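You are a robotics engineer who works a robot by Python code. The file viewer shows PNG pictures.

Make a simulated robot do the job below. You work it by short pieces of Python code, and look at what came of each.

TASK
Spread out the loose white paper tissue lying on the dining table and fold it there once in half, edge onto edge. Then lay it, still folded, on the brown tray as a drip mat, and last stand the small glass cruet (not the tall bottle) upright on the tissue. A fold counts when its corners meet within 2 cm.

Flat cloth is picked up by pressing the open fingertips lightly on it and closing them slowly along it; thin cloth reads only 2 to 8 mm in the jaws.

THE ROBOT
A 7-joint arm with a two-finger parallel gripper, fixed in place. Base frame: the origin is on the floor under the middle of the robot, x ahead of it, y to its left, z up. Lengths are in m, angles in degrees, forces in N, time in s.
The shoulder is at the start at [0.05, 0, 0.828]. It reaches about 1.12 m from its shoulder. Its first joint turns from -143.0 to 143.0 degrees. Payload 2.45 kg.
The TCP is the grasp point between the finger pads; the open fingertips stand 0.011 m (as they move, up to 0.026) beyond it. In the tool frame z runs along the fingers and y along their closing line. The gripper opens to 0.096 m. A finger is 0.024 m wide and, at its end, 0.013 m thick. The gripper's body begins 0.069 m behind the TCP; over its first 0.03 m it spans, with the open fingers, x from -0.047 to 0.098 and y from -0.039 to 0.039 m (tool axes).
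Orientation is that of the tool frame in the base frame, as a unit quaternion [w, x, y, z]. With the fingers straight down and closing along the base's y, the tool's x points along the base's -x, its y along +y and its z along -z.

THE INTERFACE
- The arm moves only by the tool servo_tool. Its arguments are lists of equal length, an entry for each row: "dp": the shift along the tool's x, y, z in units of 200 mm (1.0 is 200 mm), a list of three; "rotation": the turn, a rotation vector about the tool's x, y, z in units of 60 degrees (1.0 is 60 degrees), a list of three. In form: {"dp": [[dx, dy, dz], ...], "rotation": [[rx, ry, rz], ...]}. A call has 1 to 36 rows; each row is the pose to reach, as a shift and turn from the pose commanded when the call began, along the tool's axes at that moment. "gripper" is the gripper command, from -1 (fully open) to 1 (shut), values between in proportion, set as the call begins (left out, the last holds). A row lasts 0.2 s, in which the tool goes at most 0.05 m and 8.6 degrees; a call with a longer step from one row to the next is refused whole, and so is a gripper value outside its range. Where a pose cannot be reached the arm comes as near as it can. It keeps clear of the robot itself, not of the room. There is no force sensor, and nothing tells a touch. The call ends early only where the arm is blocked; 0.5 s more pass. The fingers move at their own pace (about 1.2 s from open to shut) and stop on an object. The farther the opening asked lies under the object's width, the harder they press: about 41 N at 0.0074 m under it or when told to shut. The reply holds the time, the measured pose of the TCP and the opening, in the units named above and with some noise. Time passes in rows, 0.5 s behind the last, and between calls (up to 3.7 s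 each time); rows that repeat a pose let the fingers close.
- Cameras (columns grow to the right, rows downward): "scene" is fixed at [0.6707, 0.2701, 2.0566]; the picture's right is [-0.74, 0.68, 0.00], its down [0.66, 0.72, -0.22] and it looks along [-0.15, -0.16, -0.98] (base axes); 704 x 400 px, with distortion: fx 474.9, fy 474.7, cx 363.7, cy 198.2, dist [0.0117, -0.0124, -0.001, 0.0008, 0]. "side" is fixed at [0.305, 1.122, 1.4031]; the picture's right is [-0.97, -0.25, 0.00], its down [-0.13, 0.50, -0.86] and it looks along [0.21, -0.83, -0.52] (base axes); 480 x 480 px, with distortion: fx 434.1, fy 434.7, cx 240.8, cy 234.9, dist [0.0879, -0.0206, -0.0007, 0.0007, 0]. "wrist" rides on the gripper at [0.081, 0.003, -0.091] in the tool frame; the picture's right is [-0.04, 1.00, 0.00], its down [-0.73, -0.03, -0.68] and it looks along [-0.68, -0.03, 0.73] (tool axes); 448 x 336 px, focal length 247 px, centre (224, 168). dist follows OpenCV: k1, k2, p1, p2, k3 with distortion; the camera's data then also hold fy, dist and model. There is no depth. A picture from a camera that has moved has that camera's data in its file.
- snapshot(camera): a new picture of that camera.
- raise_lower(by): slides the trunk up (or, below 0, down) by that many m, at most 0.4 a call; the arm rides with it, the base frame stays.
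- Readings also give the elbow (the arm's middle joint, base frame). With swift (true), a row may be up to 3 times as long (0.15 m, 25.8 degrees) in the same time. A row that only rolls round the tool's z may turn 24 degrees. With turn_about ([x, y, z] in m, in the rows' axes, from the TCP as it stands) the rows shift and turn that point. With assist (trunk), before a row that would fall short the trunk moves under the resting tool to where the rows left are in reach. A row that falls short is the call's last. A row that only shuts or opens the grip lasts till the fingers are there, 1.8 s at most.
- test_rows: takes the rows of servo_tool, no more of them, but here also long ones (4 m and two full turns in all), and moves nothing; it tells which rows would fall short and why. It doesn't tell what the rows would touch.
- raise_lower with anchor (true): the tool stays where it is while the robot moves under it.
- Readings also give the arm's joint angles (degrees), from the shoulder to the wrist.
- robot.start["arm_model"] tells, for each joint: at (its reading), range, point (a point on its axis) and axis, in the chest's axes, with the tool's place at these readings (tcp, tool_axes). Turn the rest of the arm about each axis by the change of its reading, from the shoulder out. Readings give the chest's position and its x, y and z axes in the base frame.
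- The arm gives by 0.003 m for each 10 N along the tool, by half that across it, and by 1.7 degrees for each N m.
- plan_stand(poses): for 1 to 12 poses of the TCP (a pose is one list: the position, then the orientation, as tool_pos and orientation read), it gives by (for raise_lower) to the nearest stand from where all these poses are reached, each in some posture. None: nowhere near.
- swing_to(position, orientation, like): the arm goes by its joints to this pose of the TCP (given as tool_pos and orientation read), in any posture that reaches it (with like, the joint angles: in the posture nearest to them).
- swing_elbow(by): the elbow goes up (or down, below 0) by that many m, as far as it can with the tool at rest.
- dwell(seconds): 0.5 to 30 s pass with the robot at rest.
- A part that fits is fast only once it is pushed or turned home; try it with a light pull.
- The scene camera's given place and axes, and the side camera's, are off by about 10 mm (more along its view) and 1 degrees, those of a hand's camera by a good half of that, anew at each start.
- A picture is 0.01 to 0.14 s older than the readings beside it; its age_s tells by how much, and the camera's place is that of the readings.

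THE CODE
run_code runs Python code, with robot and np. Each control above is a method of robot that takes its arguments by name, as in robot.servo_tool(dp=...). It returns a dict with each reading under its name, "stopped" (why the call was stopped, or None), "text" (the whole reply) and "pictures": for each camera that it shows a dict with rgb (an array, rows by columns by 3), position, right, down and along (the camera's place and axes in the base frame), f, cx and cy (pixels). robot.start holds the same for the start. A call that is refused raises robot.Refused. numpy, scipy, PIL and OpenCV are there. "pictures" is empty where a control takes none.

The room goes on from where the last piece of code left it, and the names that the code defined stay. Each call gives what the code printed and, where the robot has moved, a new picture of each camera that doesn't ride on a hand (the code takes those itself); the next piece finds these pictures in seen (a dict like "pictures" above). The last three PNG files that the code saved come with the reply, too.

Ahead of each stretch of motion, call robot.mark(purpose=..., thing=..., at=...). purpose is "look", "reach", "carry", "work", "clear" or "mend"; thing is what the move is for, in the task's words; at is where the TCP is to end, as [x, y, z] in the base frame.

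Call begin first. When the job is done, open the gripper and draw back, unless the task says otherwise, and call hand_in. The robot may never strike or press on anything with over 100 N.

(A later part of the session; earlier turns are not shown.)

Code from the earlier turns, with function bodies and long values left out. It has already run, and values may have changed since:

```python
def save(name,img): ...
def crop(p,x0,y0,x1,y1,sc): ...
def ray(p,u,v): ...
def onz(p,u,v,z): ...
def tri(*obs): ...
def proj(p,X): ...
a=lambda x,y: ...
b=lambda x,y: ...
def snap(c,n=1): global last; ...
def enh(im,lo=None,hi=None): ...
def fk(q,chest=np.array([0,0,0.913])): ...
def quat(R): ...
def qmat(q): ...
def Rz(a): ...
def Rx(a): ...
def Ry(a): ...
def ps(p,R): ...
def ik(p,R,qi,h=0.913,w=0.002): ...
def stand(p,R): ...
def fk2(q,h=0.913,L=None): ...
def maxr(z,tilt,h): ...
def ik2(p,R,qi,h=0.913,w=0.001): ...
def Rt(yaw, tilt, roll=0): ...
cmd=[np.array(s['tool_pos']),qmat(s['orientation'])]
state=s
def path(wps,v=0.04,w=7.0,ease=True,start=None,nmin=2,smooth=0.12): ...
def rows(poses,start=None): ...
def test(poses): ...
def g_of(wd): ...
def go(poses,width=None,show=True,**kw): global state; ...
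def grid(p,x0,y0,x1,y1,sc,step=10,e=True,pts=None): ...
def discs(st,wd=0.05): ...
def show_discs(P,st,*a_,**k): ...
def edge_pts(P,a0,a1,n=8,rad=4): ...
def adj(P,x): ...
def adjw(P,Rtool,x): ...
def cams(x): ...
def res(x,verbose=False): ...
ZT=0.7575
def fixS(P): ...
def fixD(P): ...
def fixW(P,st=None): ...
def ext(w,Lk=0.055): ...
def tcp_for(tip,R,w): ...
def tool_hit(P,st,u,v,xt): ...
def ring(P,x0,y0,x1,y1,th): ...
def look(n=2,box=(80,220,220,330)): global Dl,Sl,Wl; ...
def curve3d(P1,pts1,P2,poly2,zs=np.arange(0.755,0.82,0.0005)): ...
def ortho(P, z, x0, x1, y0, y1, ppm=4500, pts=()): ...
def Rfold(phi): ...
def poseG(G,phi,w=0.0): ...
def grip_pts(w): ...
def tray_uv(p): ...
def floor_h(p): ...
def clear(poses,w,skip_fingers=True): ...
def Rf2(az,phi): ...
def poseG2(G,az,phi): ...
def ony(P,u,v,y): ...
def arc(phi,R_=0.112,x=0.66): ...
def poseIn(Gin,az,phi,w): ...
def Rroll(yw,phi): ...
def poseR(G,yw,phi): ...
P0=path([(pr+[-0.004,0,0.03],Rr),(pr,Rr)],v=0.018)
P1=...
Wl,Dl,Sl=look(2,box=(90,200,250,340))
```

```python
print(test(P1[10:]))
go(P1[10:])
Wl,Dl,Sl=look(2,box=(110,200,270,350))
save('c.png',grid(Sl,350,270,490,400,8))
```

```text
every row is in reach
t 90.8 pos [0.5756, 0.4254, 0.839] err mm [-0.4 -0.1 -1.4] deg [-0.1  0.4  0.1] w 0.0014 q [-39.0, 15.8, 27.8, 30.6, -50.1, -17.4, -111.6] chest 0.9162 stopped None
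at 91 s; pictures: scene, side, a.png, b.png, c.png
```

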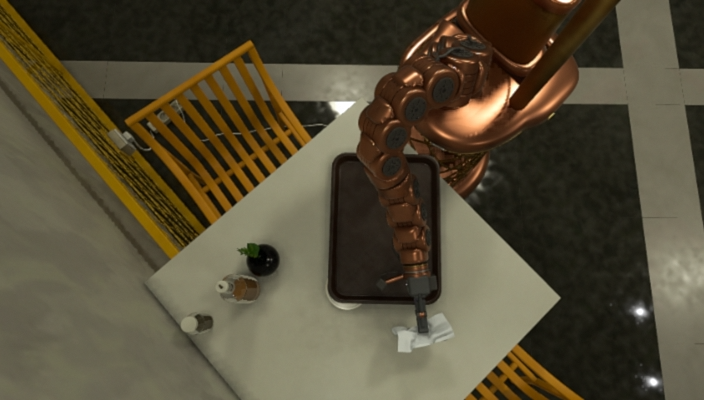

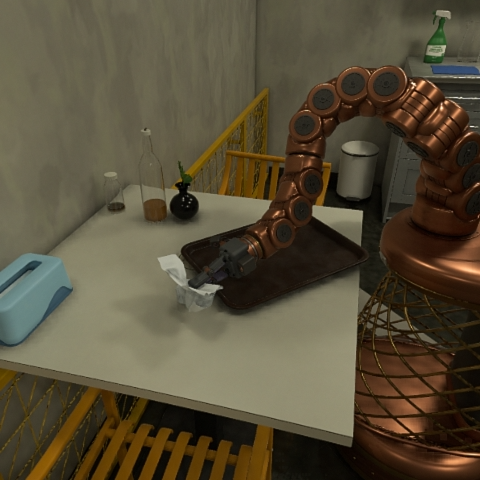

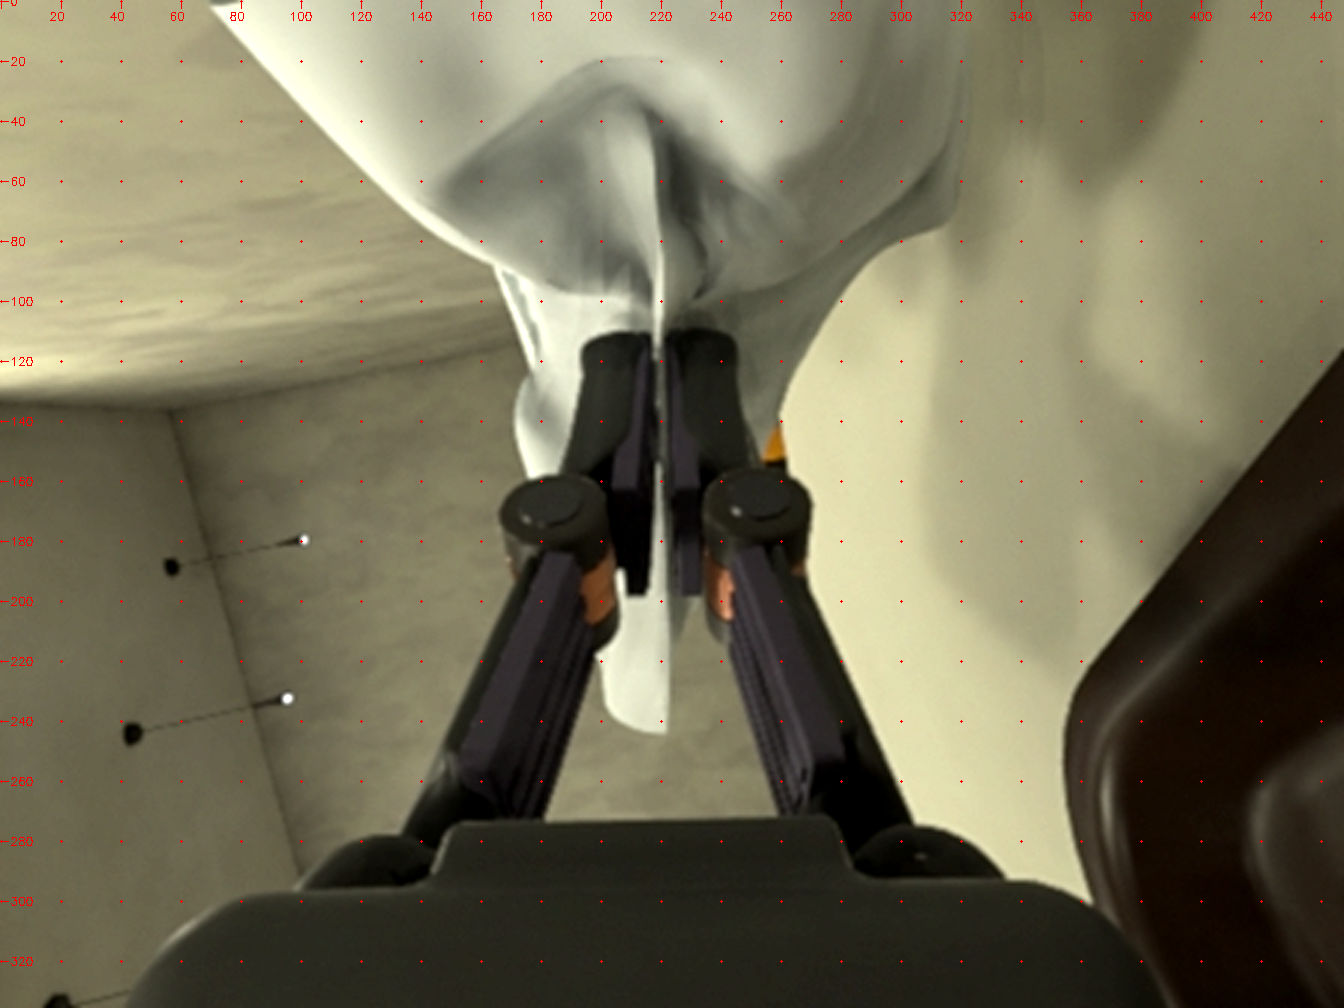

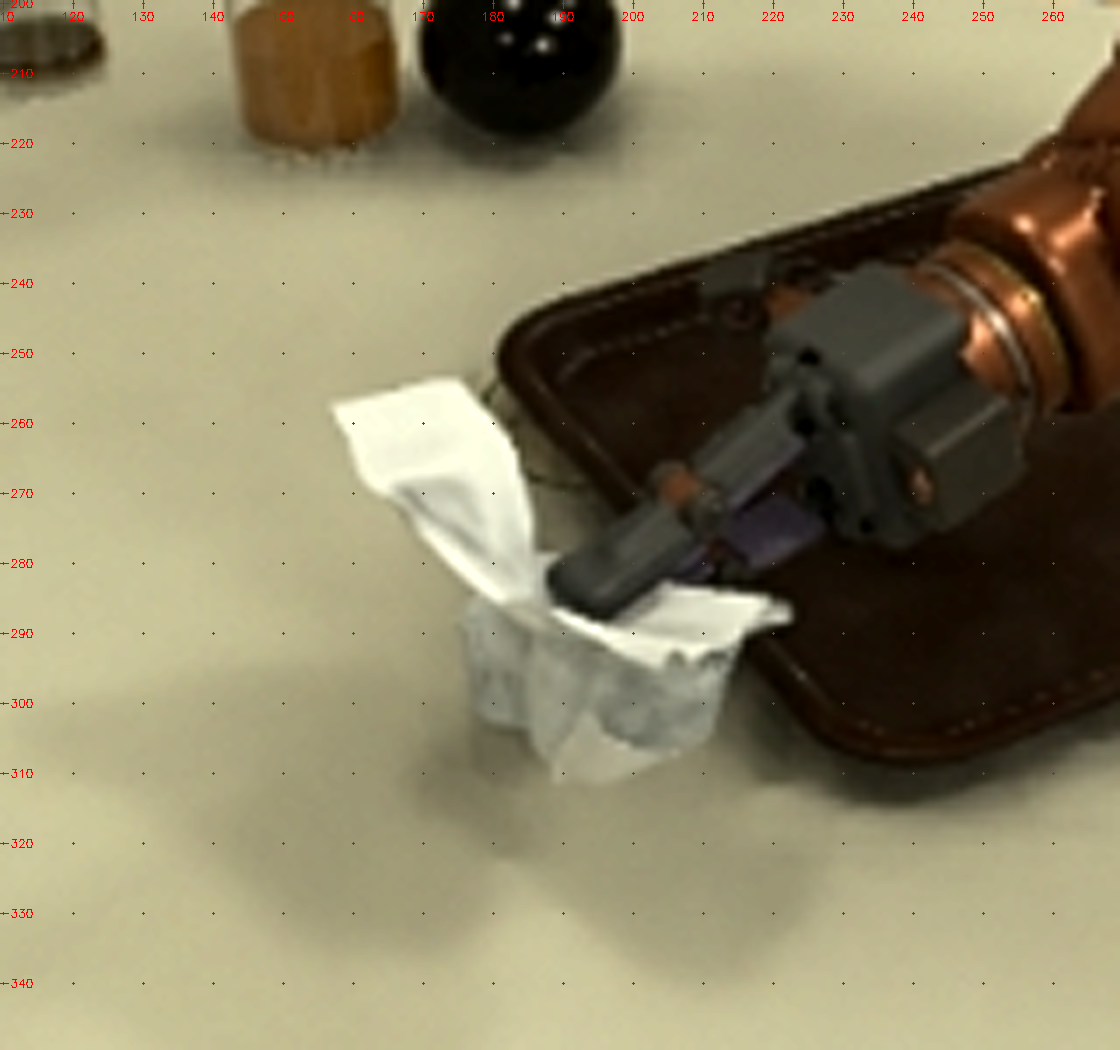

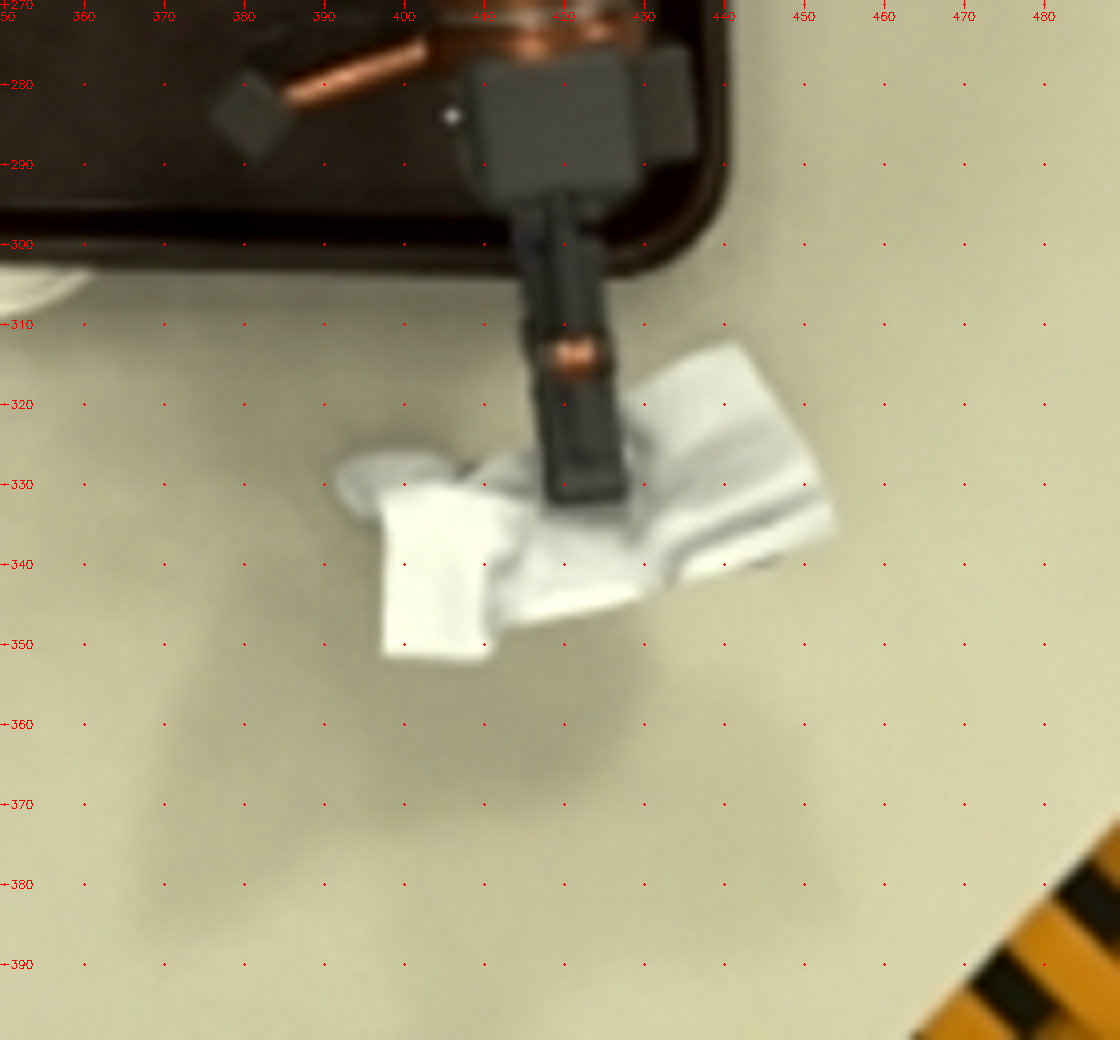

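```python
Gnow=cmd[0]+cmd[1][:,2]*0.0245
print(Gnow)
def poseZ(G,az,lean,xt=0.0):
    # tool z heads to azimuth az, leaning 'lean' from straight down; tool -y up-ish (camera to the right, as now)
    R=Rt(az,lean,90)
    if R[2,1]>0: R=Rt(az,lean,-90)
    R=R@Rz(xt)
    return (np.array(G,float)-R[:,2]*0.0245,R)
pz=poseZ(Gnow,54,78);print(pz[1],cmd[1])
for G in [(0.40,0.535),(0.44,0.545)]:
  for az in (15,35,55,75,95,115):
    for lean in (62,72):
        a=poseZ([(Gnow[0]+G[0])/2+0.02,0.52,0.835],(54+az)/2,76);b=poseZ([G[0],G[1],ZT+0.027],az,lean)
        Pp=path([a,b],v=0.03,w=6)
        t=test(Pp)
        print(G,az,lean,len(Pp),min(c[0] for c in clear(Pp,0.002,False)),t[:150].replace('\n',' '))
```

```text
[0.59   0.445  0.8355]
[[ 0.809  -0.1222  0.5749]
 [-0.5878 -0.1682  0.7913]
 [-0.     -0.9781 -0.2079]] [[ 0.805  -0.1593  0.5715]
 [-0.5912 -0.1336  0.7954]
 [-0.0503 -0.9781 -0.2017]]
(0.4, 0.535) 15 62 11 15 every row is in reach
(0.4, 0.535) 15 72 11 14 every row is in reach
(0.4, 0.535) 35 62 10 15 every row is in reach
(0.4, 0.535) 35 72 10 14 every row is in reach
(0.4, 0.535) 55 62 10 15 every row is in reach
(0.4, 0.535) 55 72 10 14 every row is in reach
(0.4, 0.535) 75 62 10 15 every row is in reach
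(0.4, 0.535) 75 72 10 14 every row is in reach
(0.4, 0.535) 95 62 10 15 every row is in reach
(0.4, 0.535) 95 72 10 13 every row is in reach
(0.4, 0.535) 115 62 13 15 every row is in reach
(0.4, 0.535) 115 72 13 4 every row is in reach
(0.44, 0.545) 15 62 10 15 every row is in reach
(0.44, 0.545) 15 72 10 14 every row is in reach
(0.44, 0.545) 35 62 9 15 every row is in reach
(0.44, 0.545) 35 72 9 14 every row is in reach
(0.44, 0.545) 55 62 9 15 every row is in reach
(0.44, 0.545) 55 72 9 14 every row is in reach
(0.44, 0.545) 75 62 9 15 every row is in reach
(0.44, 0.545) 75 72 9 14 every row is in reach
(0.44, 0.545) 95 62 10 15 every row is in reach
(0.44, 0.545) 95 72 10 4 every row is in reach
(0.44, 0.545) 115 62 13 15 every row is in reach
(0.44, 0.545) 115 72 13 4 every row is in reach
at 91 s; pictures: scene, side
```

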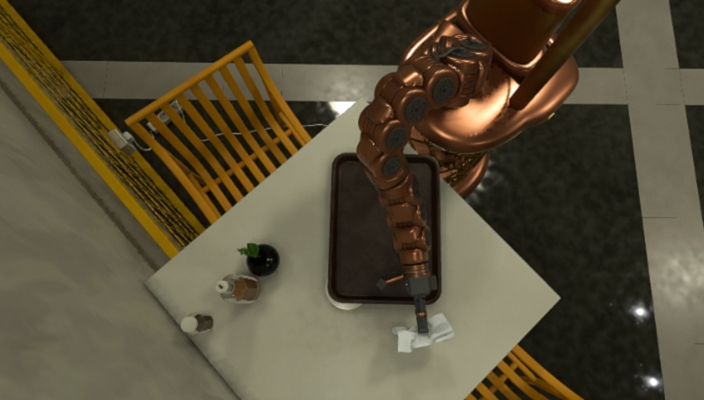

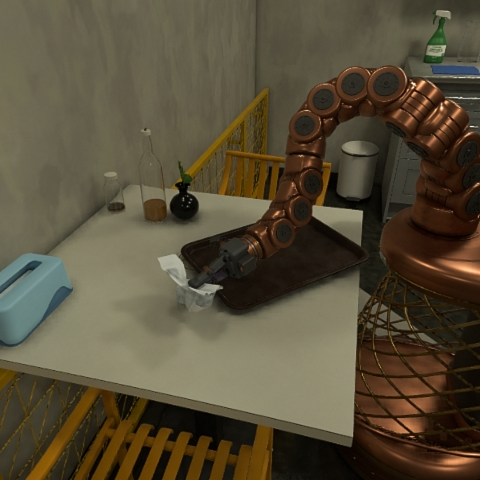

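```python
wps=[poseZ([0.53,0.53,0.85],66,78),poseZ([0.42,0.578,0.845],90,78),poseZ([0.374,0.578,0.822],100,76),poseZ([0.377,0.545,ZT+0.027],100,69)]
Pp=path(wps,v=0.028,w=6)
print(len(Pp),test(Pp),[c[0] for c in clear(Pp,0.002,False)],clear(Pp[-1:],0.02,False))
q=np.array(state['joint angles'])
for p,R in Pp:
    q,e,ea=ik2(p,R,q,0.916);pts=fk2(q,0.916)[2]
    print(q.round(0),round(e*1000,1),round(ea,1),(pts[3:-1,2]-0.06-floor_h(pts[3:-1])).min().round(3))
```

```text
13 every row is in reach [36, 40, 46, 50, 50, 53, 57, 62, 60, 50, 39, 23, 14] [(6, (-0.012, 0.023, 0.024))]
[ -40.   16.   28.   30.  -50.  -17. -111.] 0.0 0.0 0.049
[ -42.   16.   26.   30.  -51.  -17. -109.] 0.0 0.0 0.054
[ -44.   16.   25.   30.  -51.  -17. -106.] 0.0 0.0 0.059
[ -45.   16.   24.   29.  -52.  -17. -105.] 0.0 0.0 0.062
[ -46.   16.   23.   29.  -56.  -17. -101.] 0.0 0.0 0.046
[-47.  16.  22.  29. -63. -16. -95.] 0.0 0.0 0.045
[-47.  16.  21.  28. -69. -17. -90.] 0.0 0.0 0.056
[-47.  16.  19.  28. -75. -17. -86.] 0.0 0.0 0.055
[-47.  17.  18.  28. -81. -18. -82.] 0.0 0.0 0.052
[-46.  17.  17.  28. -86. -18. -79.] 0.0 0.0 0.042
[-46.  18.  16.  27. -88. -18. -77.] 0.0 0.0 0.036
[-44.  17.  15.  28. -89. -17. -78.] 0.0 0.0 0.031
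[-43.  17.  15.  28. -89. -17. -78.] 0.0 0.0 0.028
at 91 s; pictures: scene, side
```

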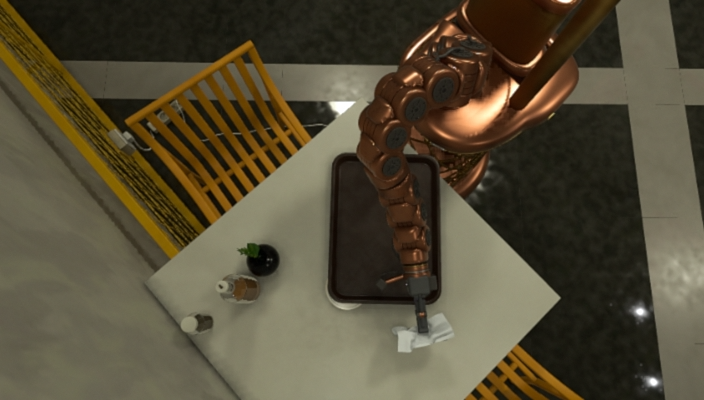

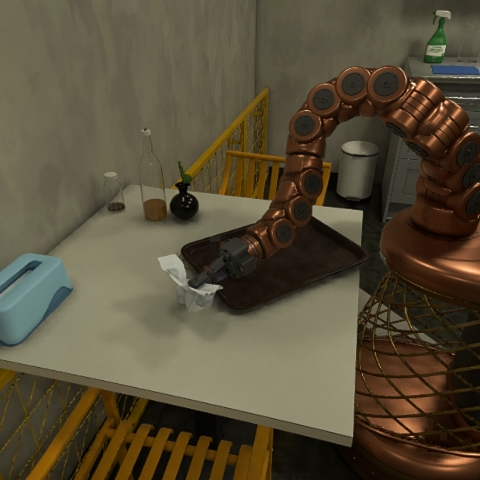

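```python
Pp=path(wps,v=0.022,w=5)
robot.mark(purpose='work',thing='white paper tissue (lay it on its wing on the free table spot)',at=[round(float(x),3) for x in Pp[-1][0]])
go(Pp)
Wl,Dl,Sl=look(2,box=(230,290,370,410))
save('c.png',grid(Sl,430,230,570,360,8))
```

```text
t 94.8 pos [0.3821, 0.5221, 0.793] err mm [ 1.1 -0.4 -0.3] deg [ 0.1 -0.  -0. ] w 0.0014 q [-38.8, 17.5, 8.6, 28.4, -81.3, -18.8, -78.6] chest 0.9156 stopped None
at 95 s; pictures: scene, side, a.png, b.png, c.png
```

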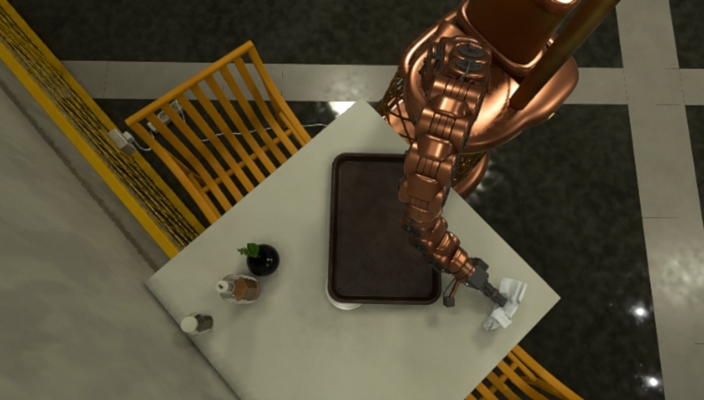

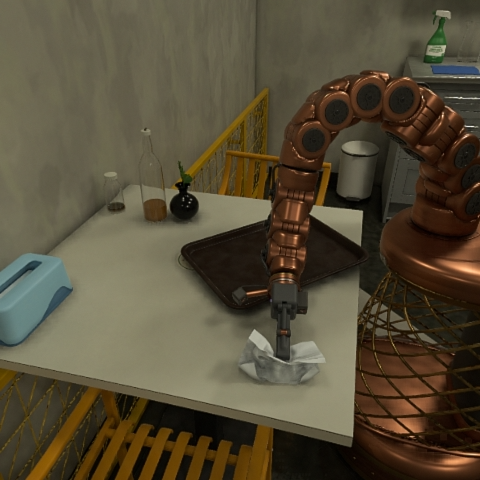

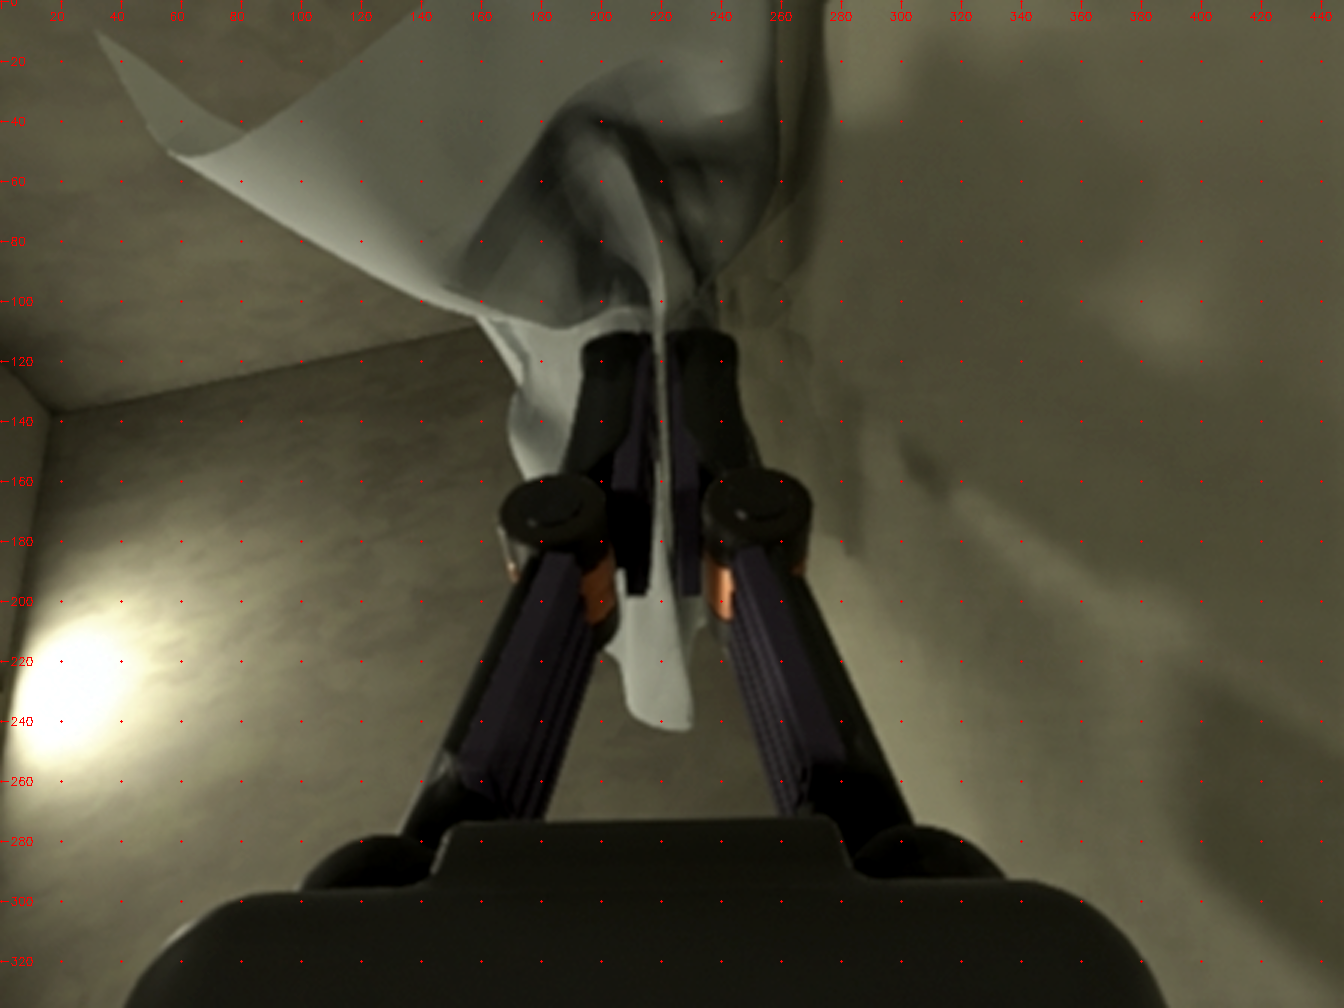

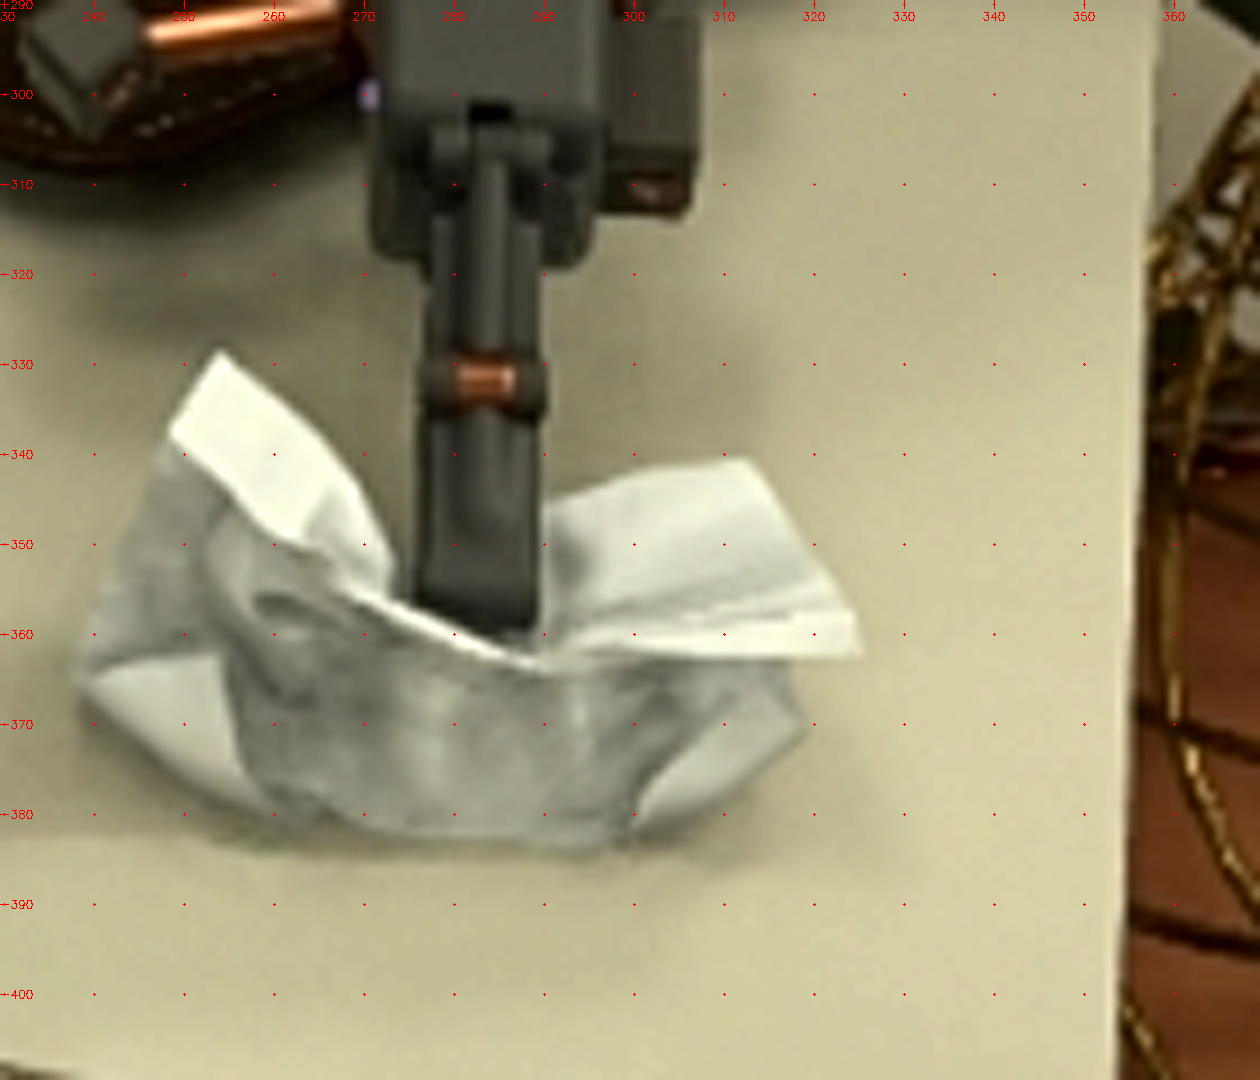

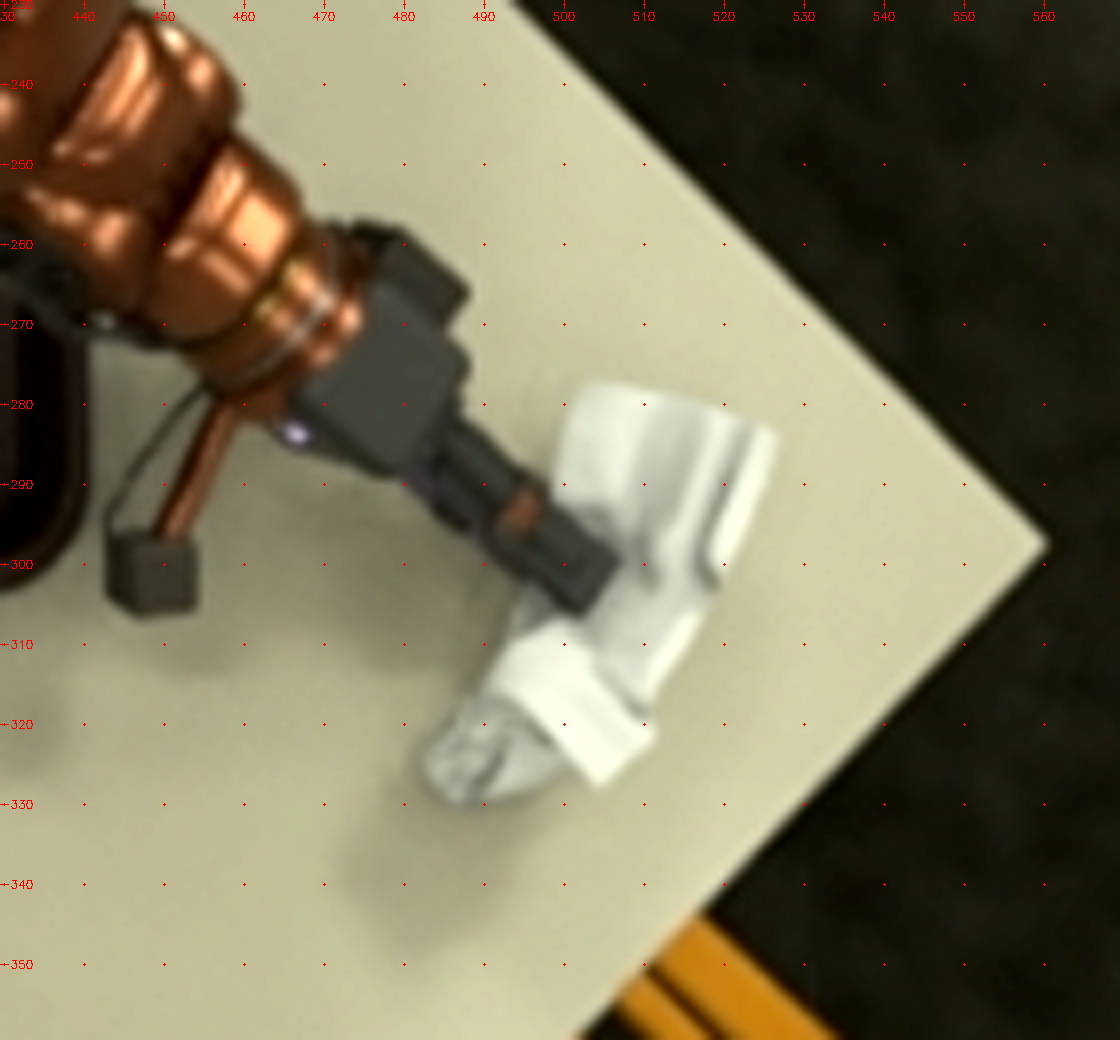

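```python
def poseT(T,az,lean,w,sg=1):
    R=poseZ(T,az,lean)[1]
    return (np.array(T,float)-R@np.array([0,sg*w/2,ext(w)]),R)
T0=np.array([0.377,0.545,ZT]);dz=np.array([np.cos(np.radians(100)),np.sin(np.radians(100)),0])
tab=[(0.016,0.026,0,68),(0.032,0.025,0.003,66),(0.048,0.023,0.008,63),(0.064,0.021,0.016,59),(0.08,0.018,0.026,54),(0.08,0.016,0.04,48),(0.08,0.016,0.056,42),(0.08,0.022,0.072,37),(0.08,0.034,0.084,34),(0.08,0.042,0.089,33)]
Pp=[poseT(T0-dz*b+[0,0,z],100,l,w) for w,z,b,l in tab]
print(test(Pp),[clear([p],t[0],False)[0][0] for p,t in zip(Pp,tab)])
robot.mark(purpose='clear',thing='white paper tissue (let it lie concave side up)',at=[round(float(x),3) for x in Pp[-1][0]])
go(Pp,width=0.08)
Wl,Dl,Sl=look(2,box=(220,290,360,410))
save('c.png',grid(Sl,430,230,570,360,8))
```

```text
every row is in reach [15, 14, 12, 11, 9, 8, 9, 16, 28, 37]
t 97.5 pos [0.3877, 0.4826, 0.8342] err mm [-0.6  1.5 -1.5] deg [ 0.  -0.2 -0. ] w 0.0795 q [-32.5, 11.3, -13.3, 25.7, -101.4, -15.4, -19.5] chest 0.9195 stopped None
at 98 s; pictures: scene, side, a.png, b.png, c.png
```

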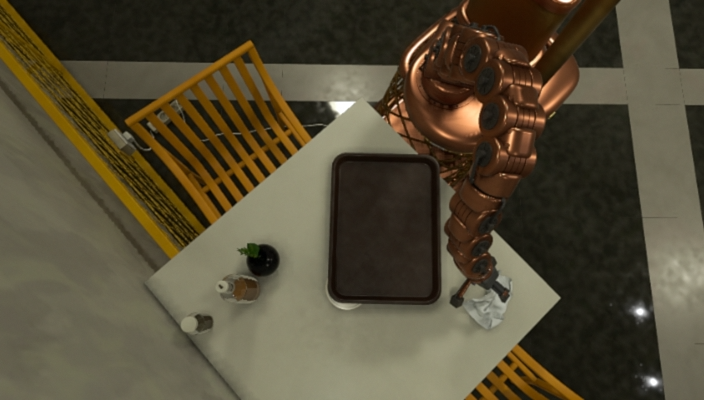

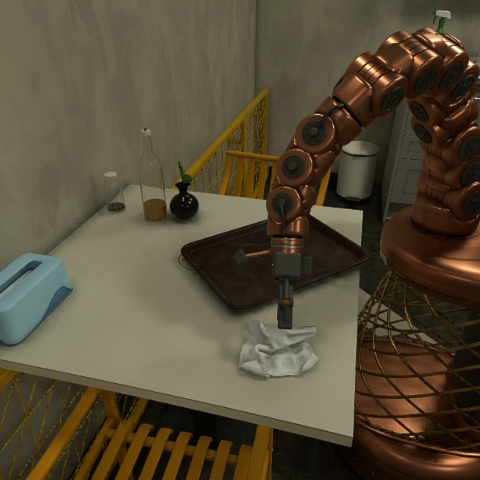

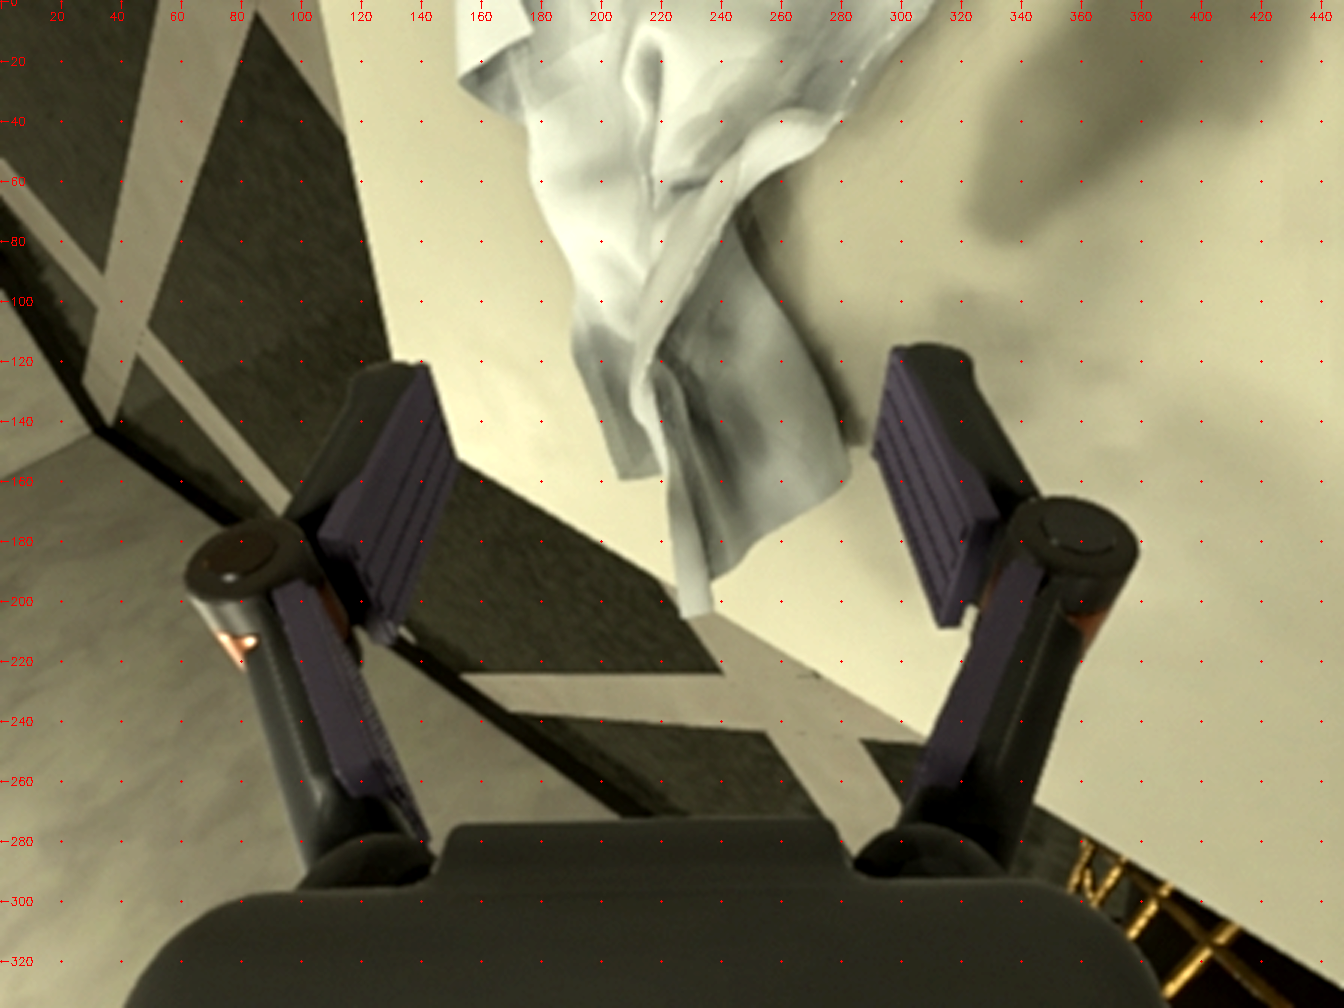

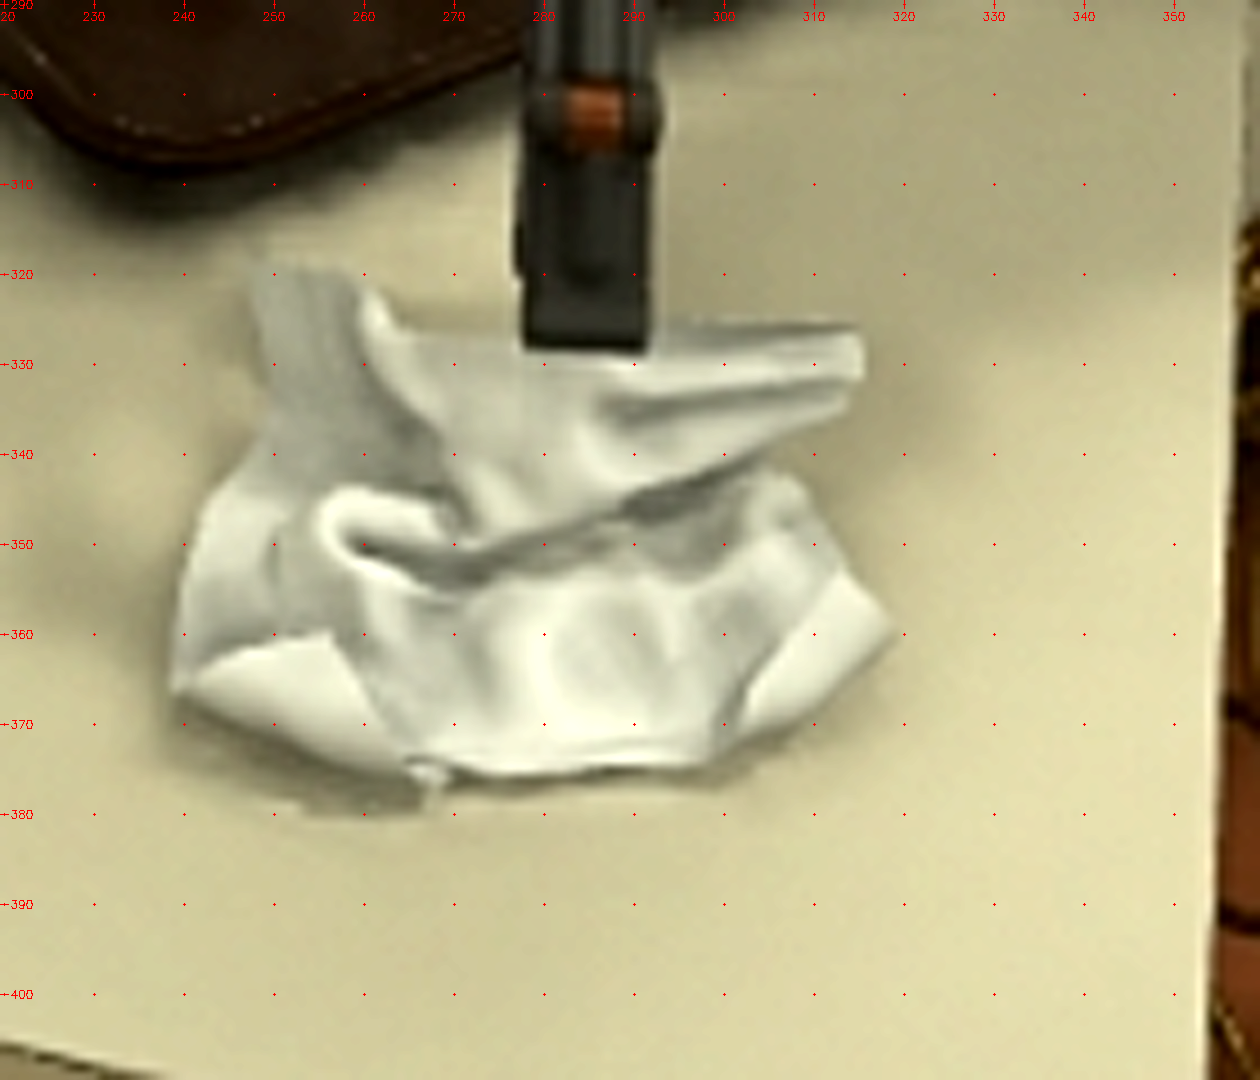

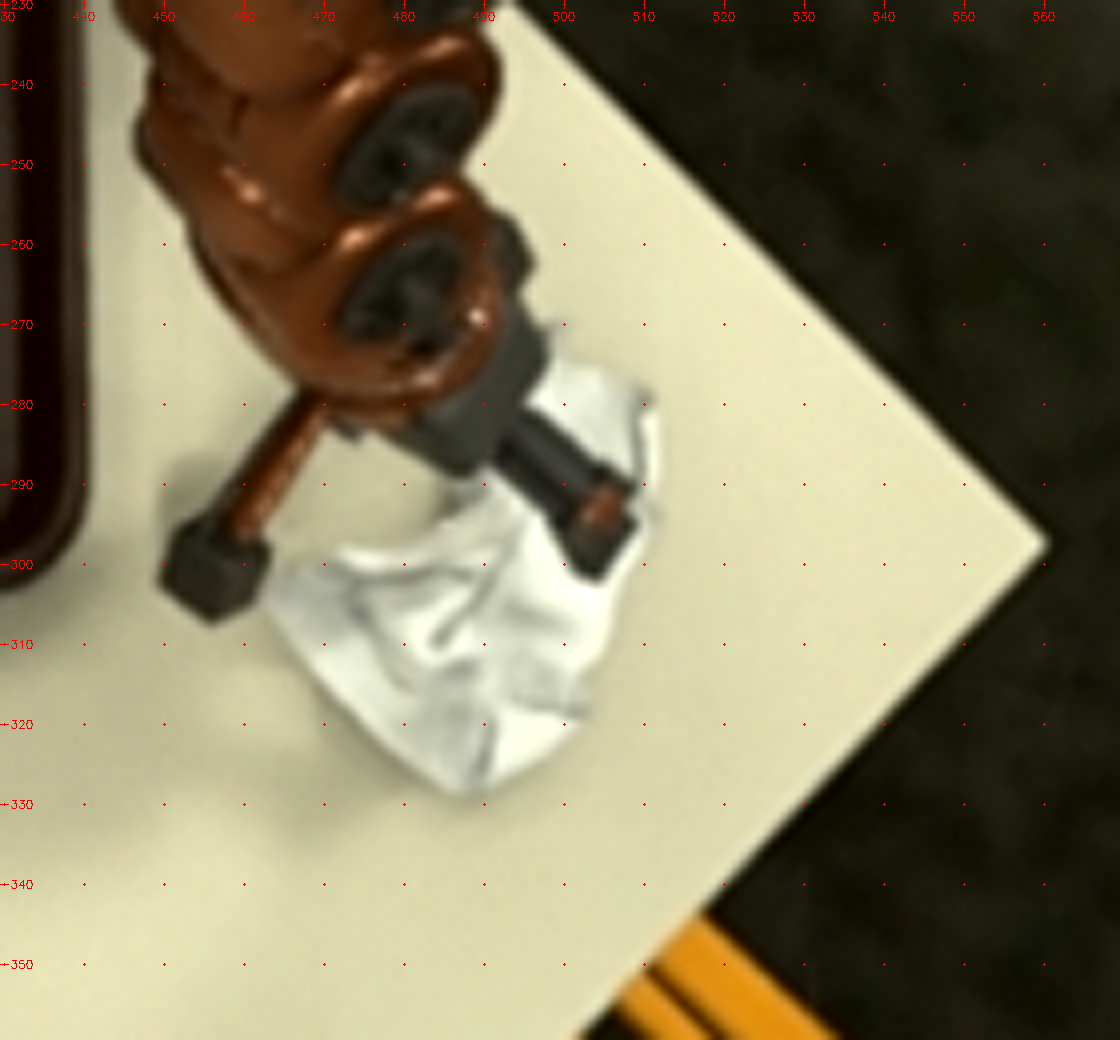

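```python
V30=look(6,box=(225,305,335,395))
W,D,S=V30
def T_(name,**k):
    o=[({'W':W,'D':D,'S':S}[c],)+tuple(v) for c,v in k.items()]
    x,r=tri(*o);print(name,x.round(4),'h',round((x[2]-ZT)*1000),np.round(np.array(r)*1000,1));return x
B=T_('B',D=(247,319),S=(463,302))
T_('pleat',D=(259,320),S=(471.5,298))
A=T_('A',D=(315,327),W=(227,205))
Ct=T_('Ctip',D=(256,360),S=(491,318),W=(177,11))
Ch1=T_('Ch1',D=(239,366),S=(489,329))
Ch2=T_('Ch2',D=(266,376),S=(503,319),W=(152,26))
Dt=T_('Dtip',D=(313,353),W=(206,159))
Dh1=T_('Dh1',D=(299,373),W=(190,112))
Rf=T_('ridge far',D=(305,341),W=(282,160))
Bu=T_('bump',D=(256,347),S=(484,311),W=(215,15))
print('Dh2',onz(D,319,360,ZT+0.012),onz(D,319,360,ZT+0.02))
print('BCmid',onz(D,243,345,ZT+0.02),onz(S,474,316,ZT+0.02))
save('c.png',ortho(S,ZT+0.015,0.26,0.52,0.40,0.64))
```

```text
B [0.4604 0.4715 0.7977] h 40 [3.5 3.5]
pleat [0.4362 0.4777 0.8056] h 48 [1.5 1.5]
A [0.3262 0.4811 0.8182] h 61 [1.9 1.9]
Ctip [0.4258 0.5548 0.7788] h 21 [1.4 3.8 3.4]
Ch1 [0.453  0.5707 0.7705] h 13 [1.2 1.2]
Ch2 [0.4041 0.5813 0.7727] h 15 [3.7 4.3 4.1]
Dtip [0.3235 0.5206 0.7891] h 32 [1.2 1.2]
Dh1 [0.3433 0.5551 0.7676] h 10 [1.2 1.2]
ridge far [0.3421 0.466  0.7646] h 7 [3.5 3.5]
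bump [0.4303 0.5272 0.7822] h 25 [1.7 0.4 1.6]
Dh2 [0.3122 0.5171 0.7695] [0.312  0.5249 0.7775]
BCmid [0.4585 0.5249 0.7775] [0.4582 0.5186 0.7775]
at 98 s; pictures: a.png, b.png, c.png
```

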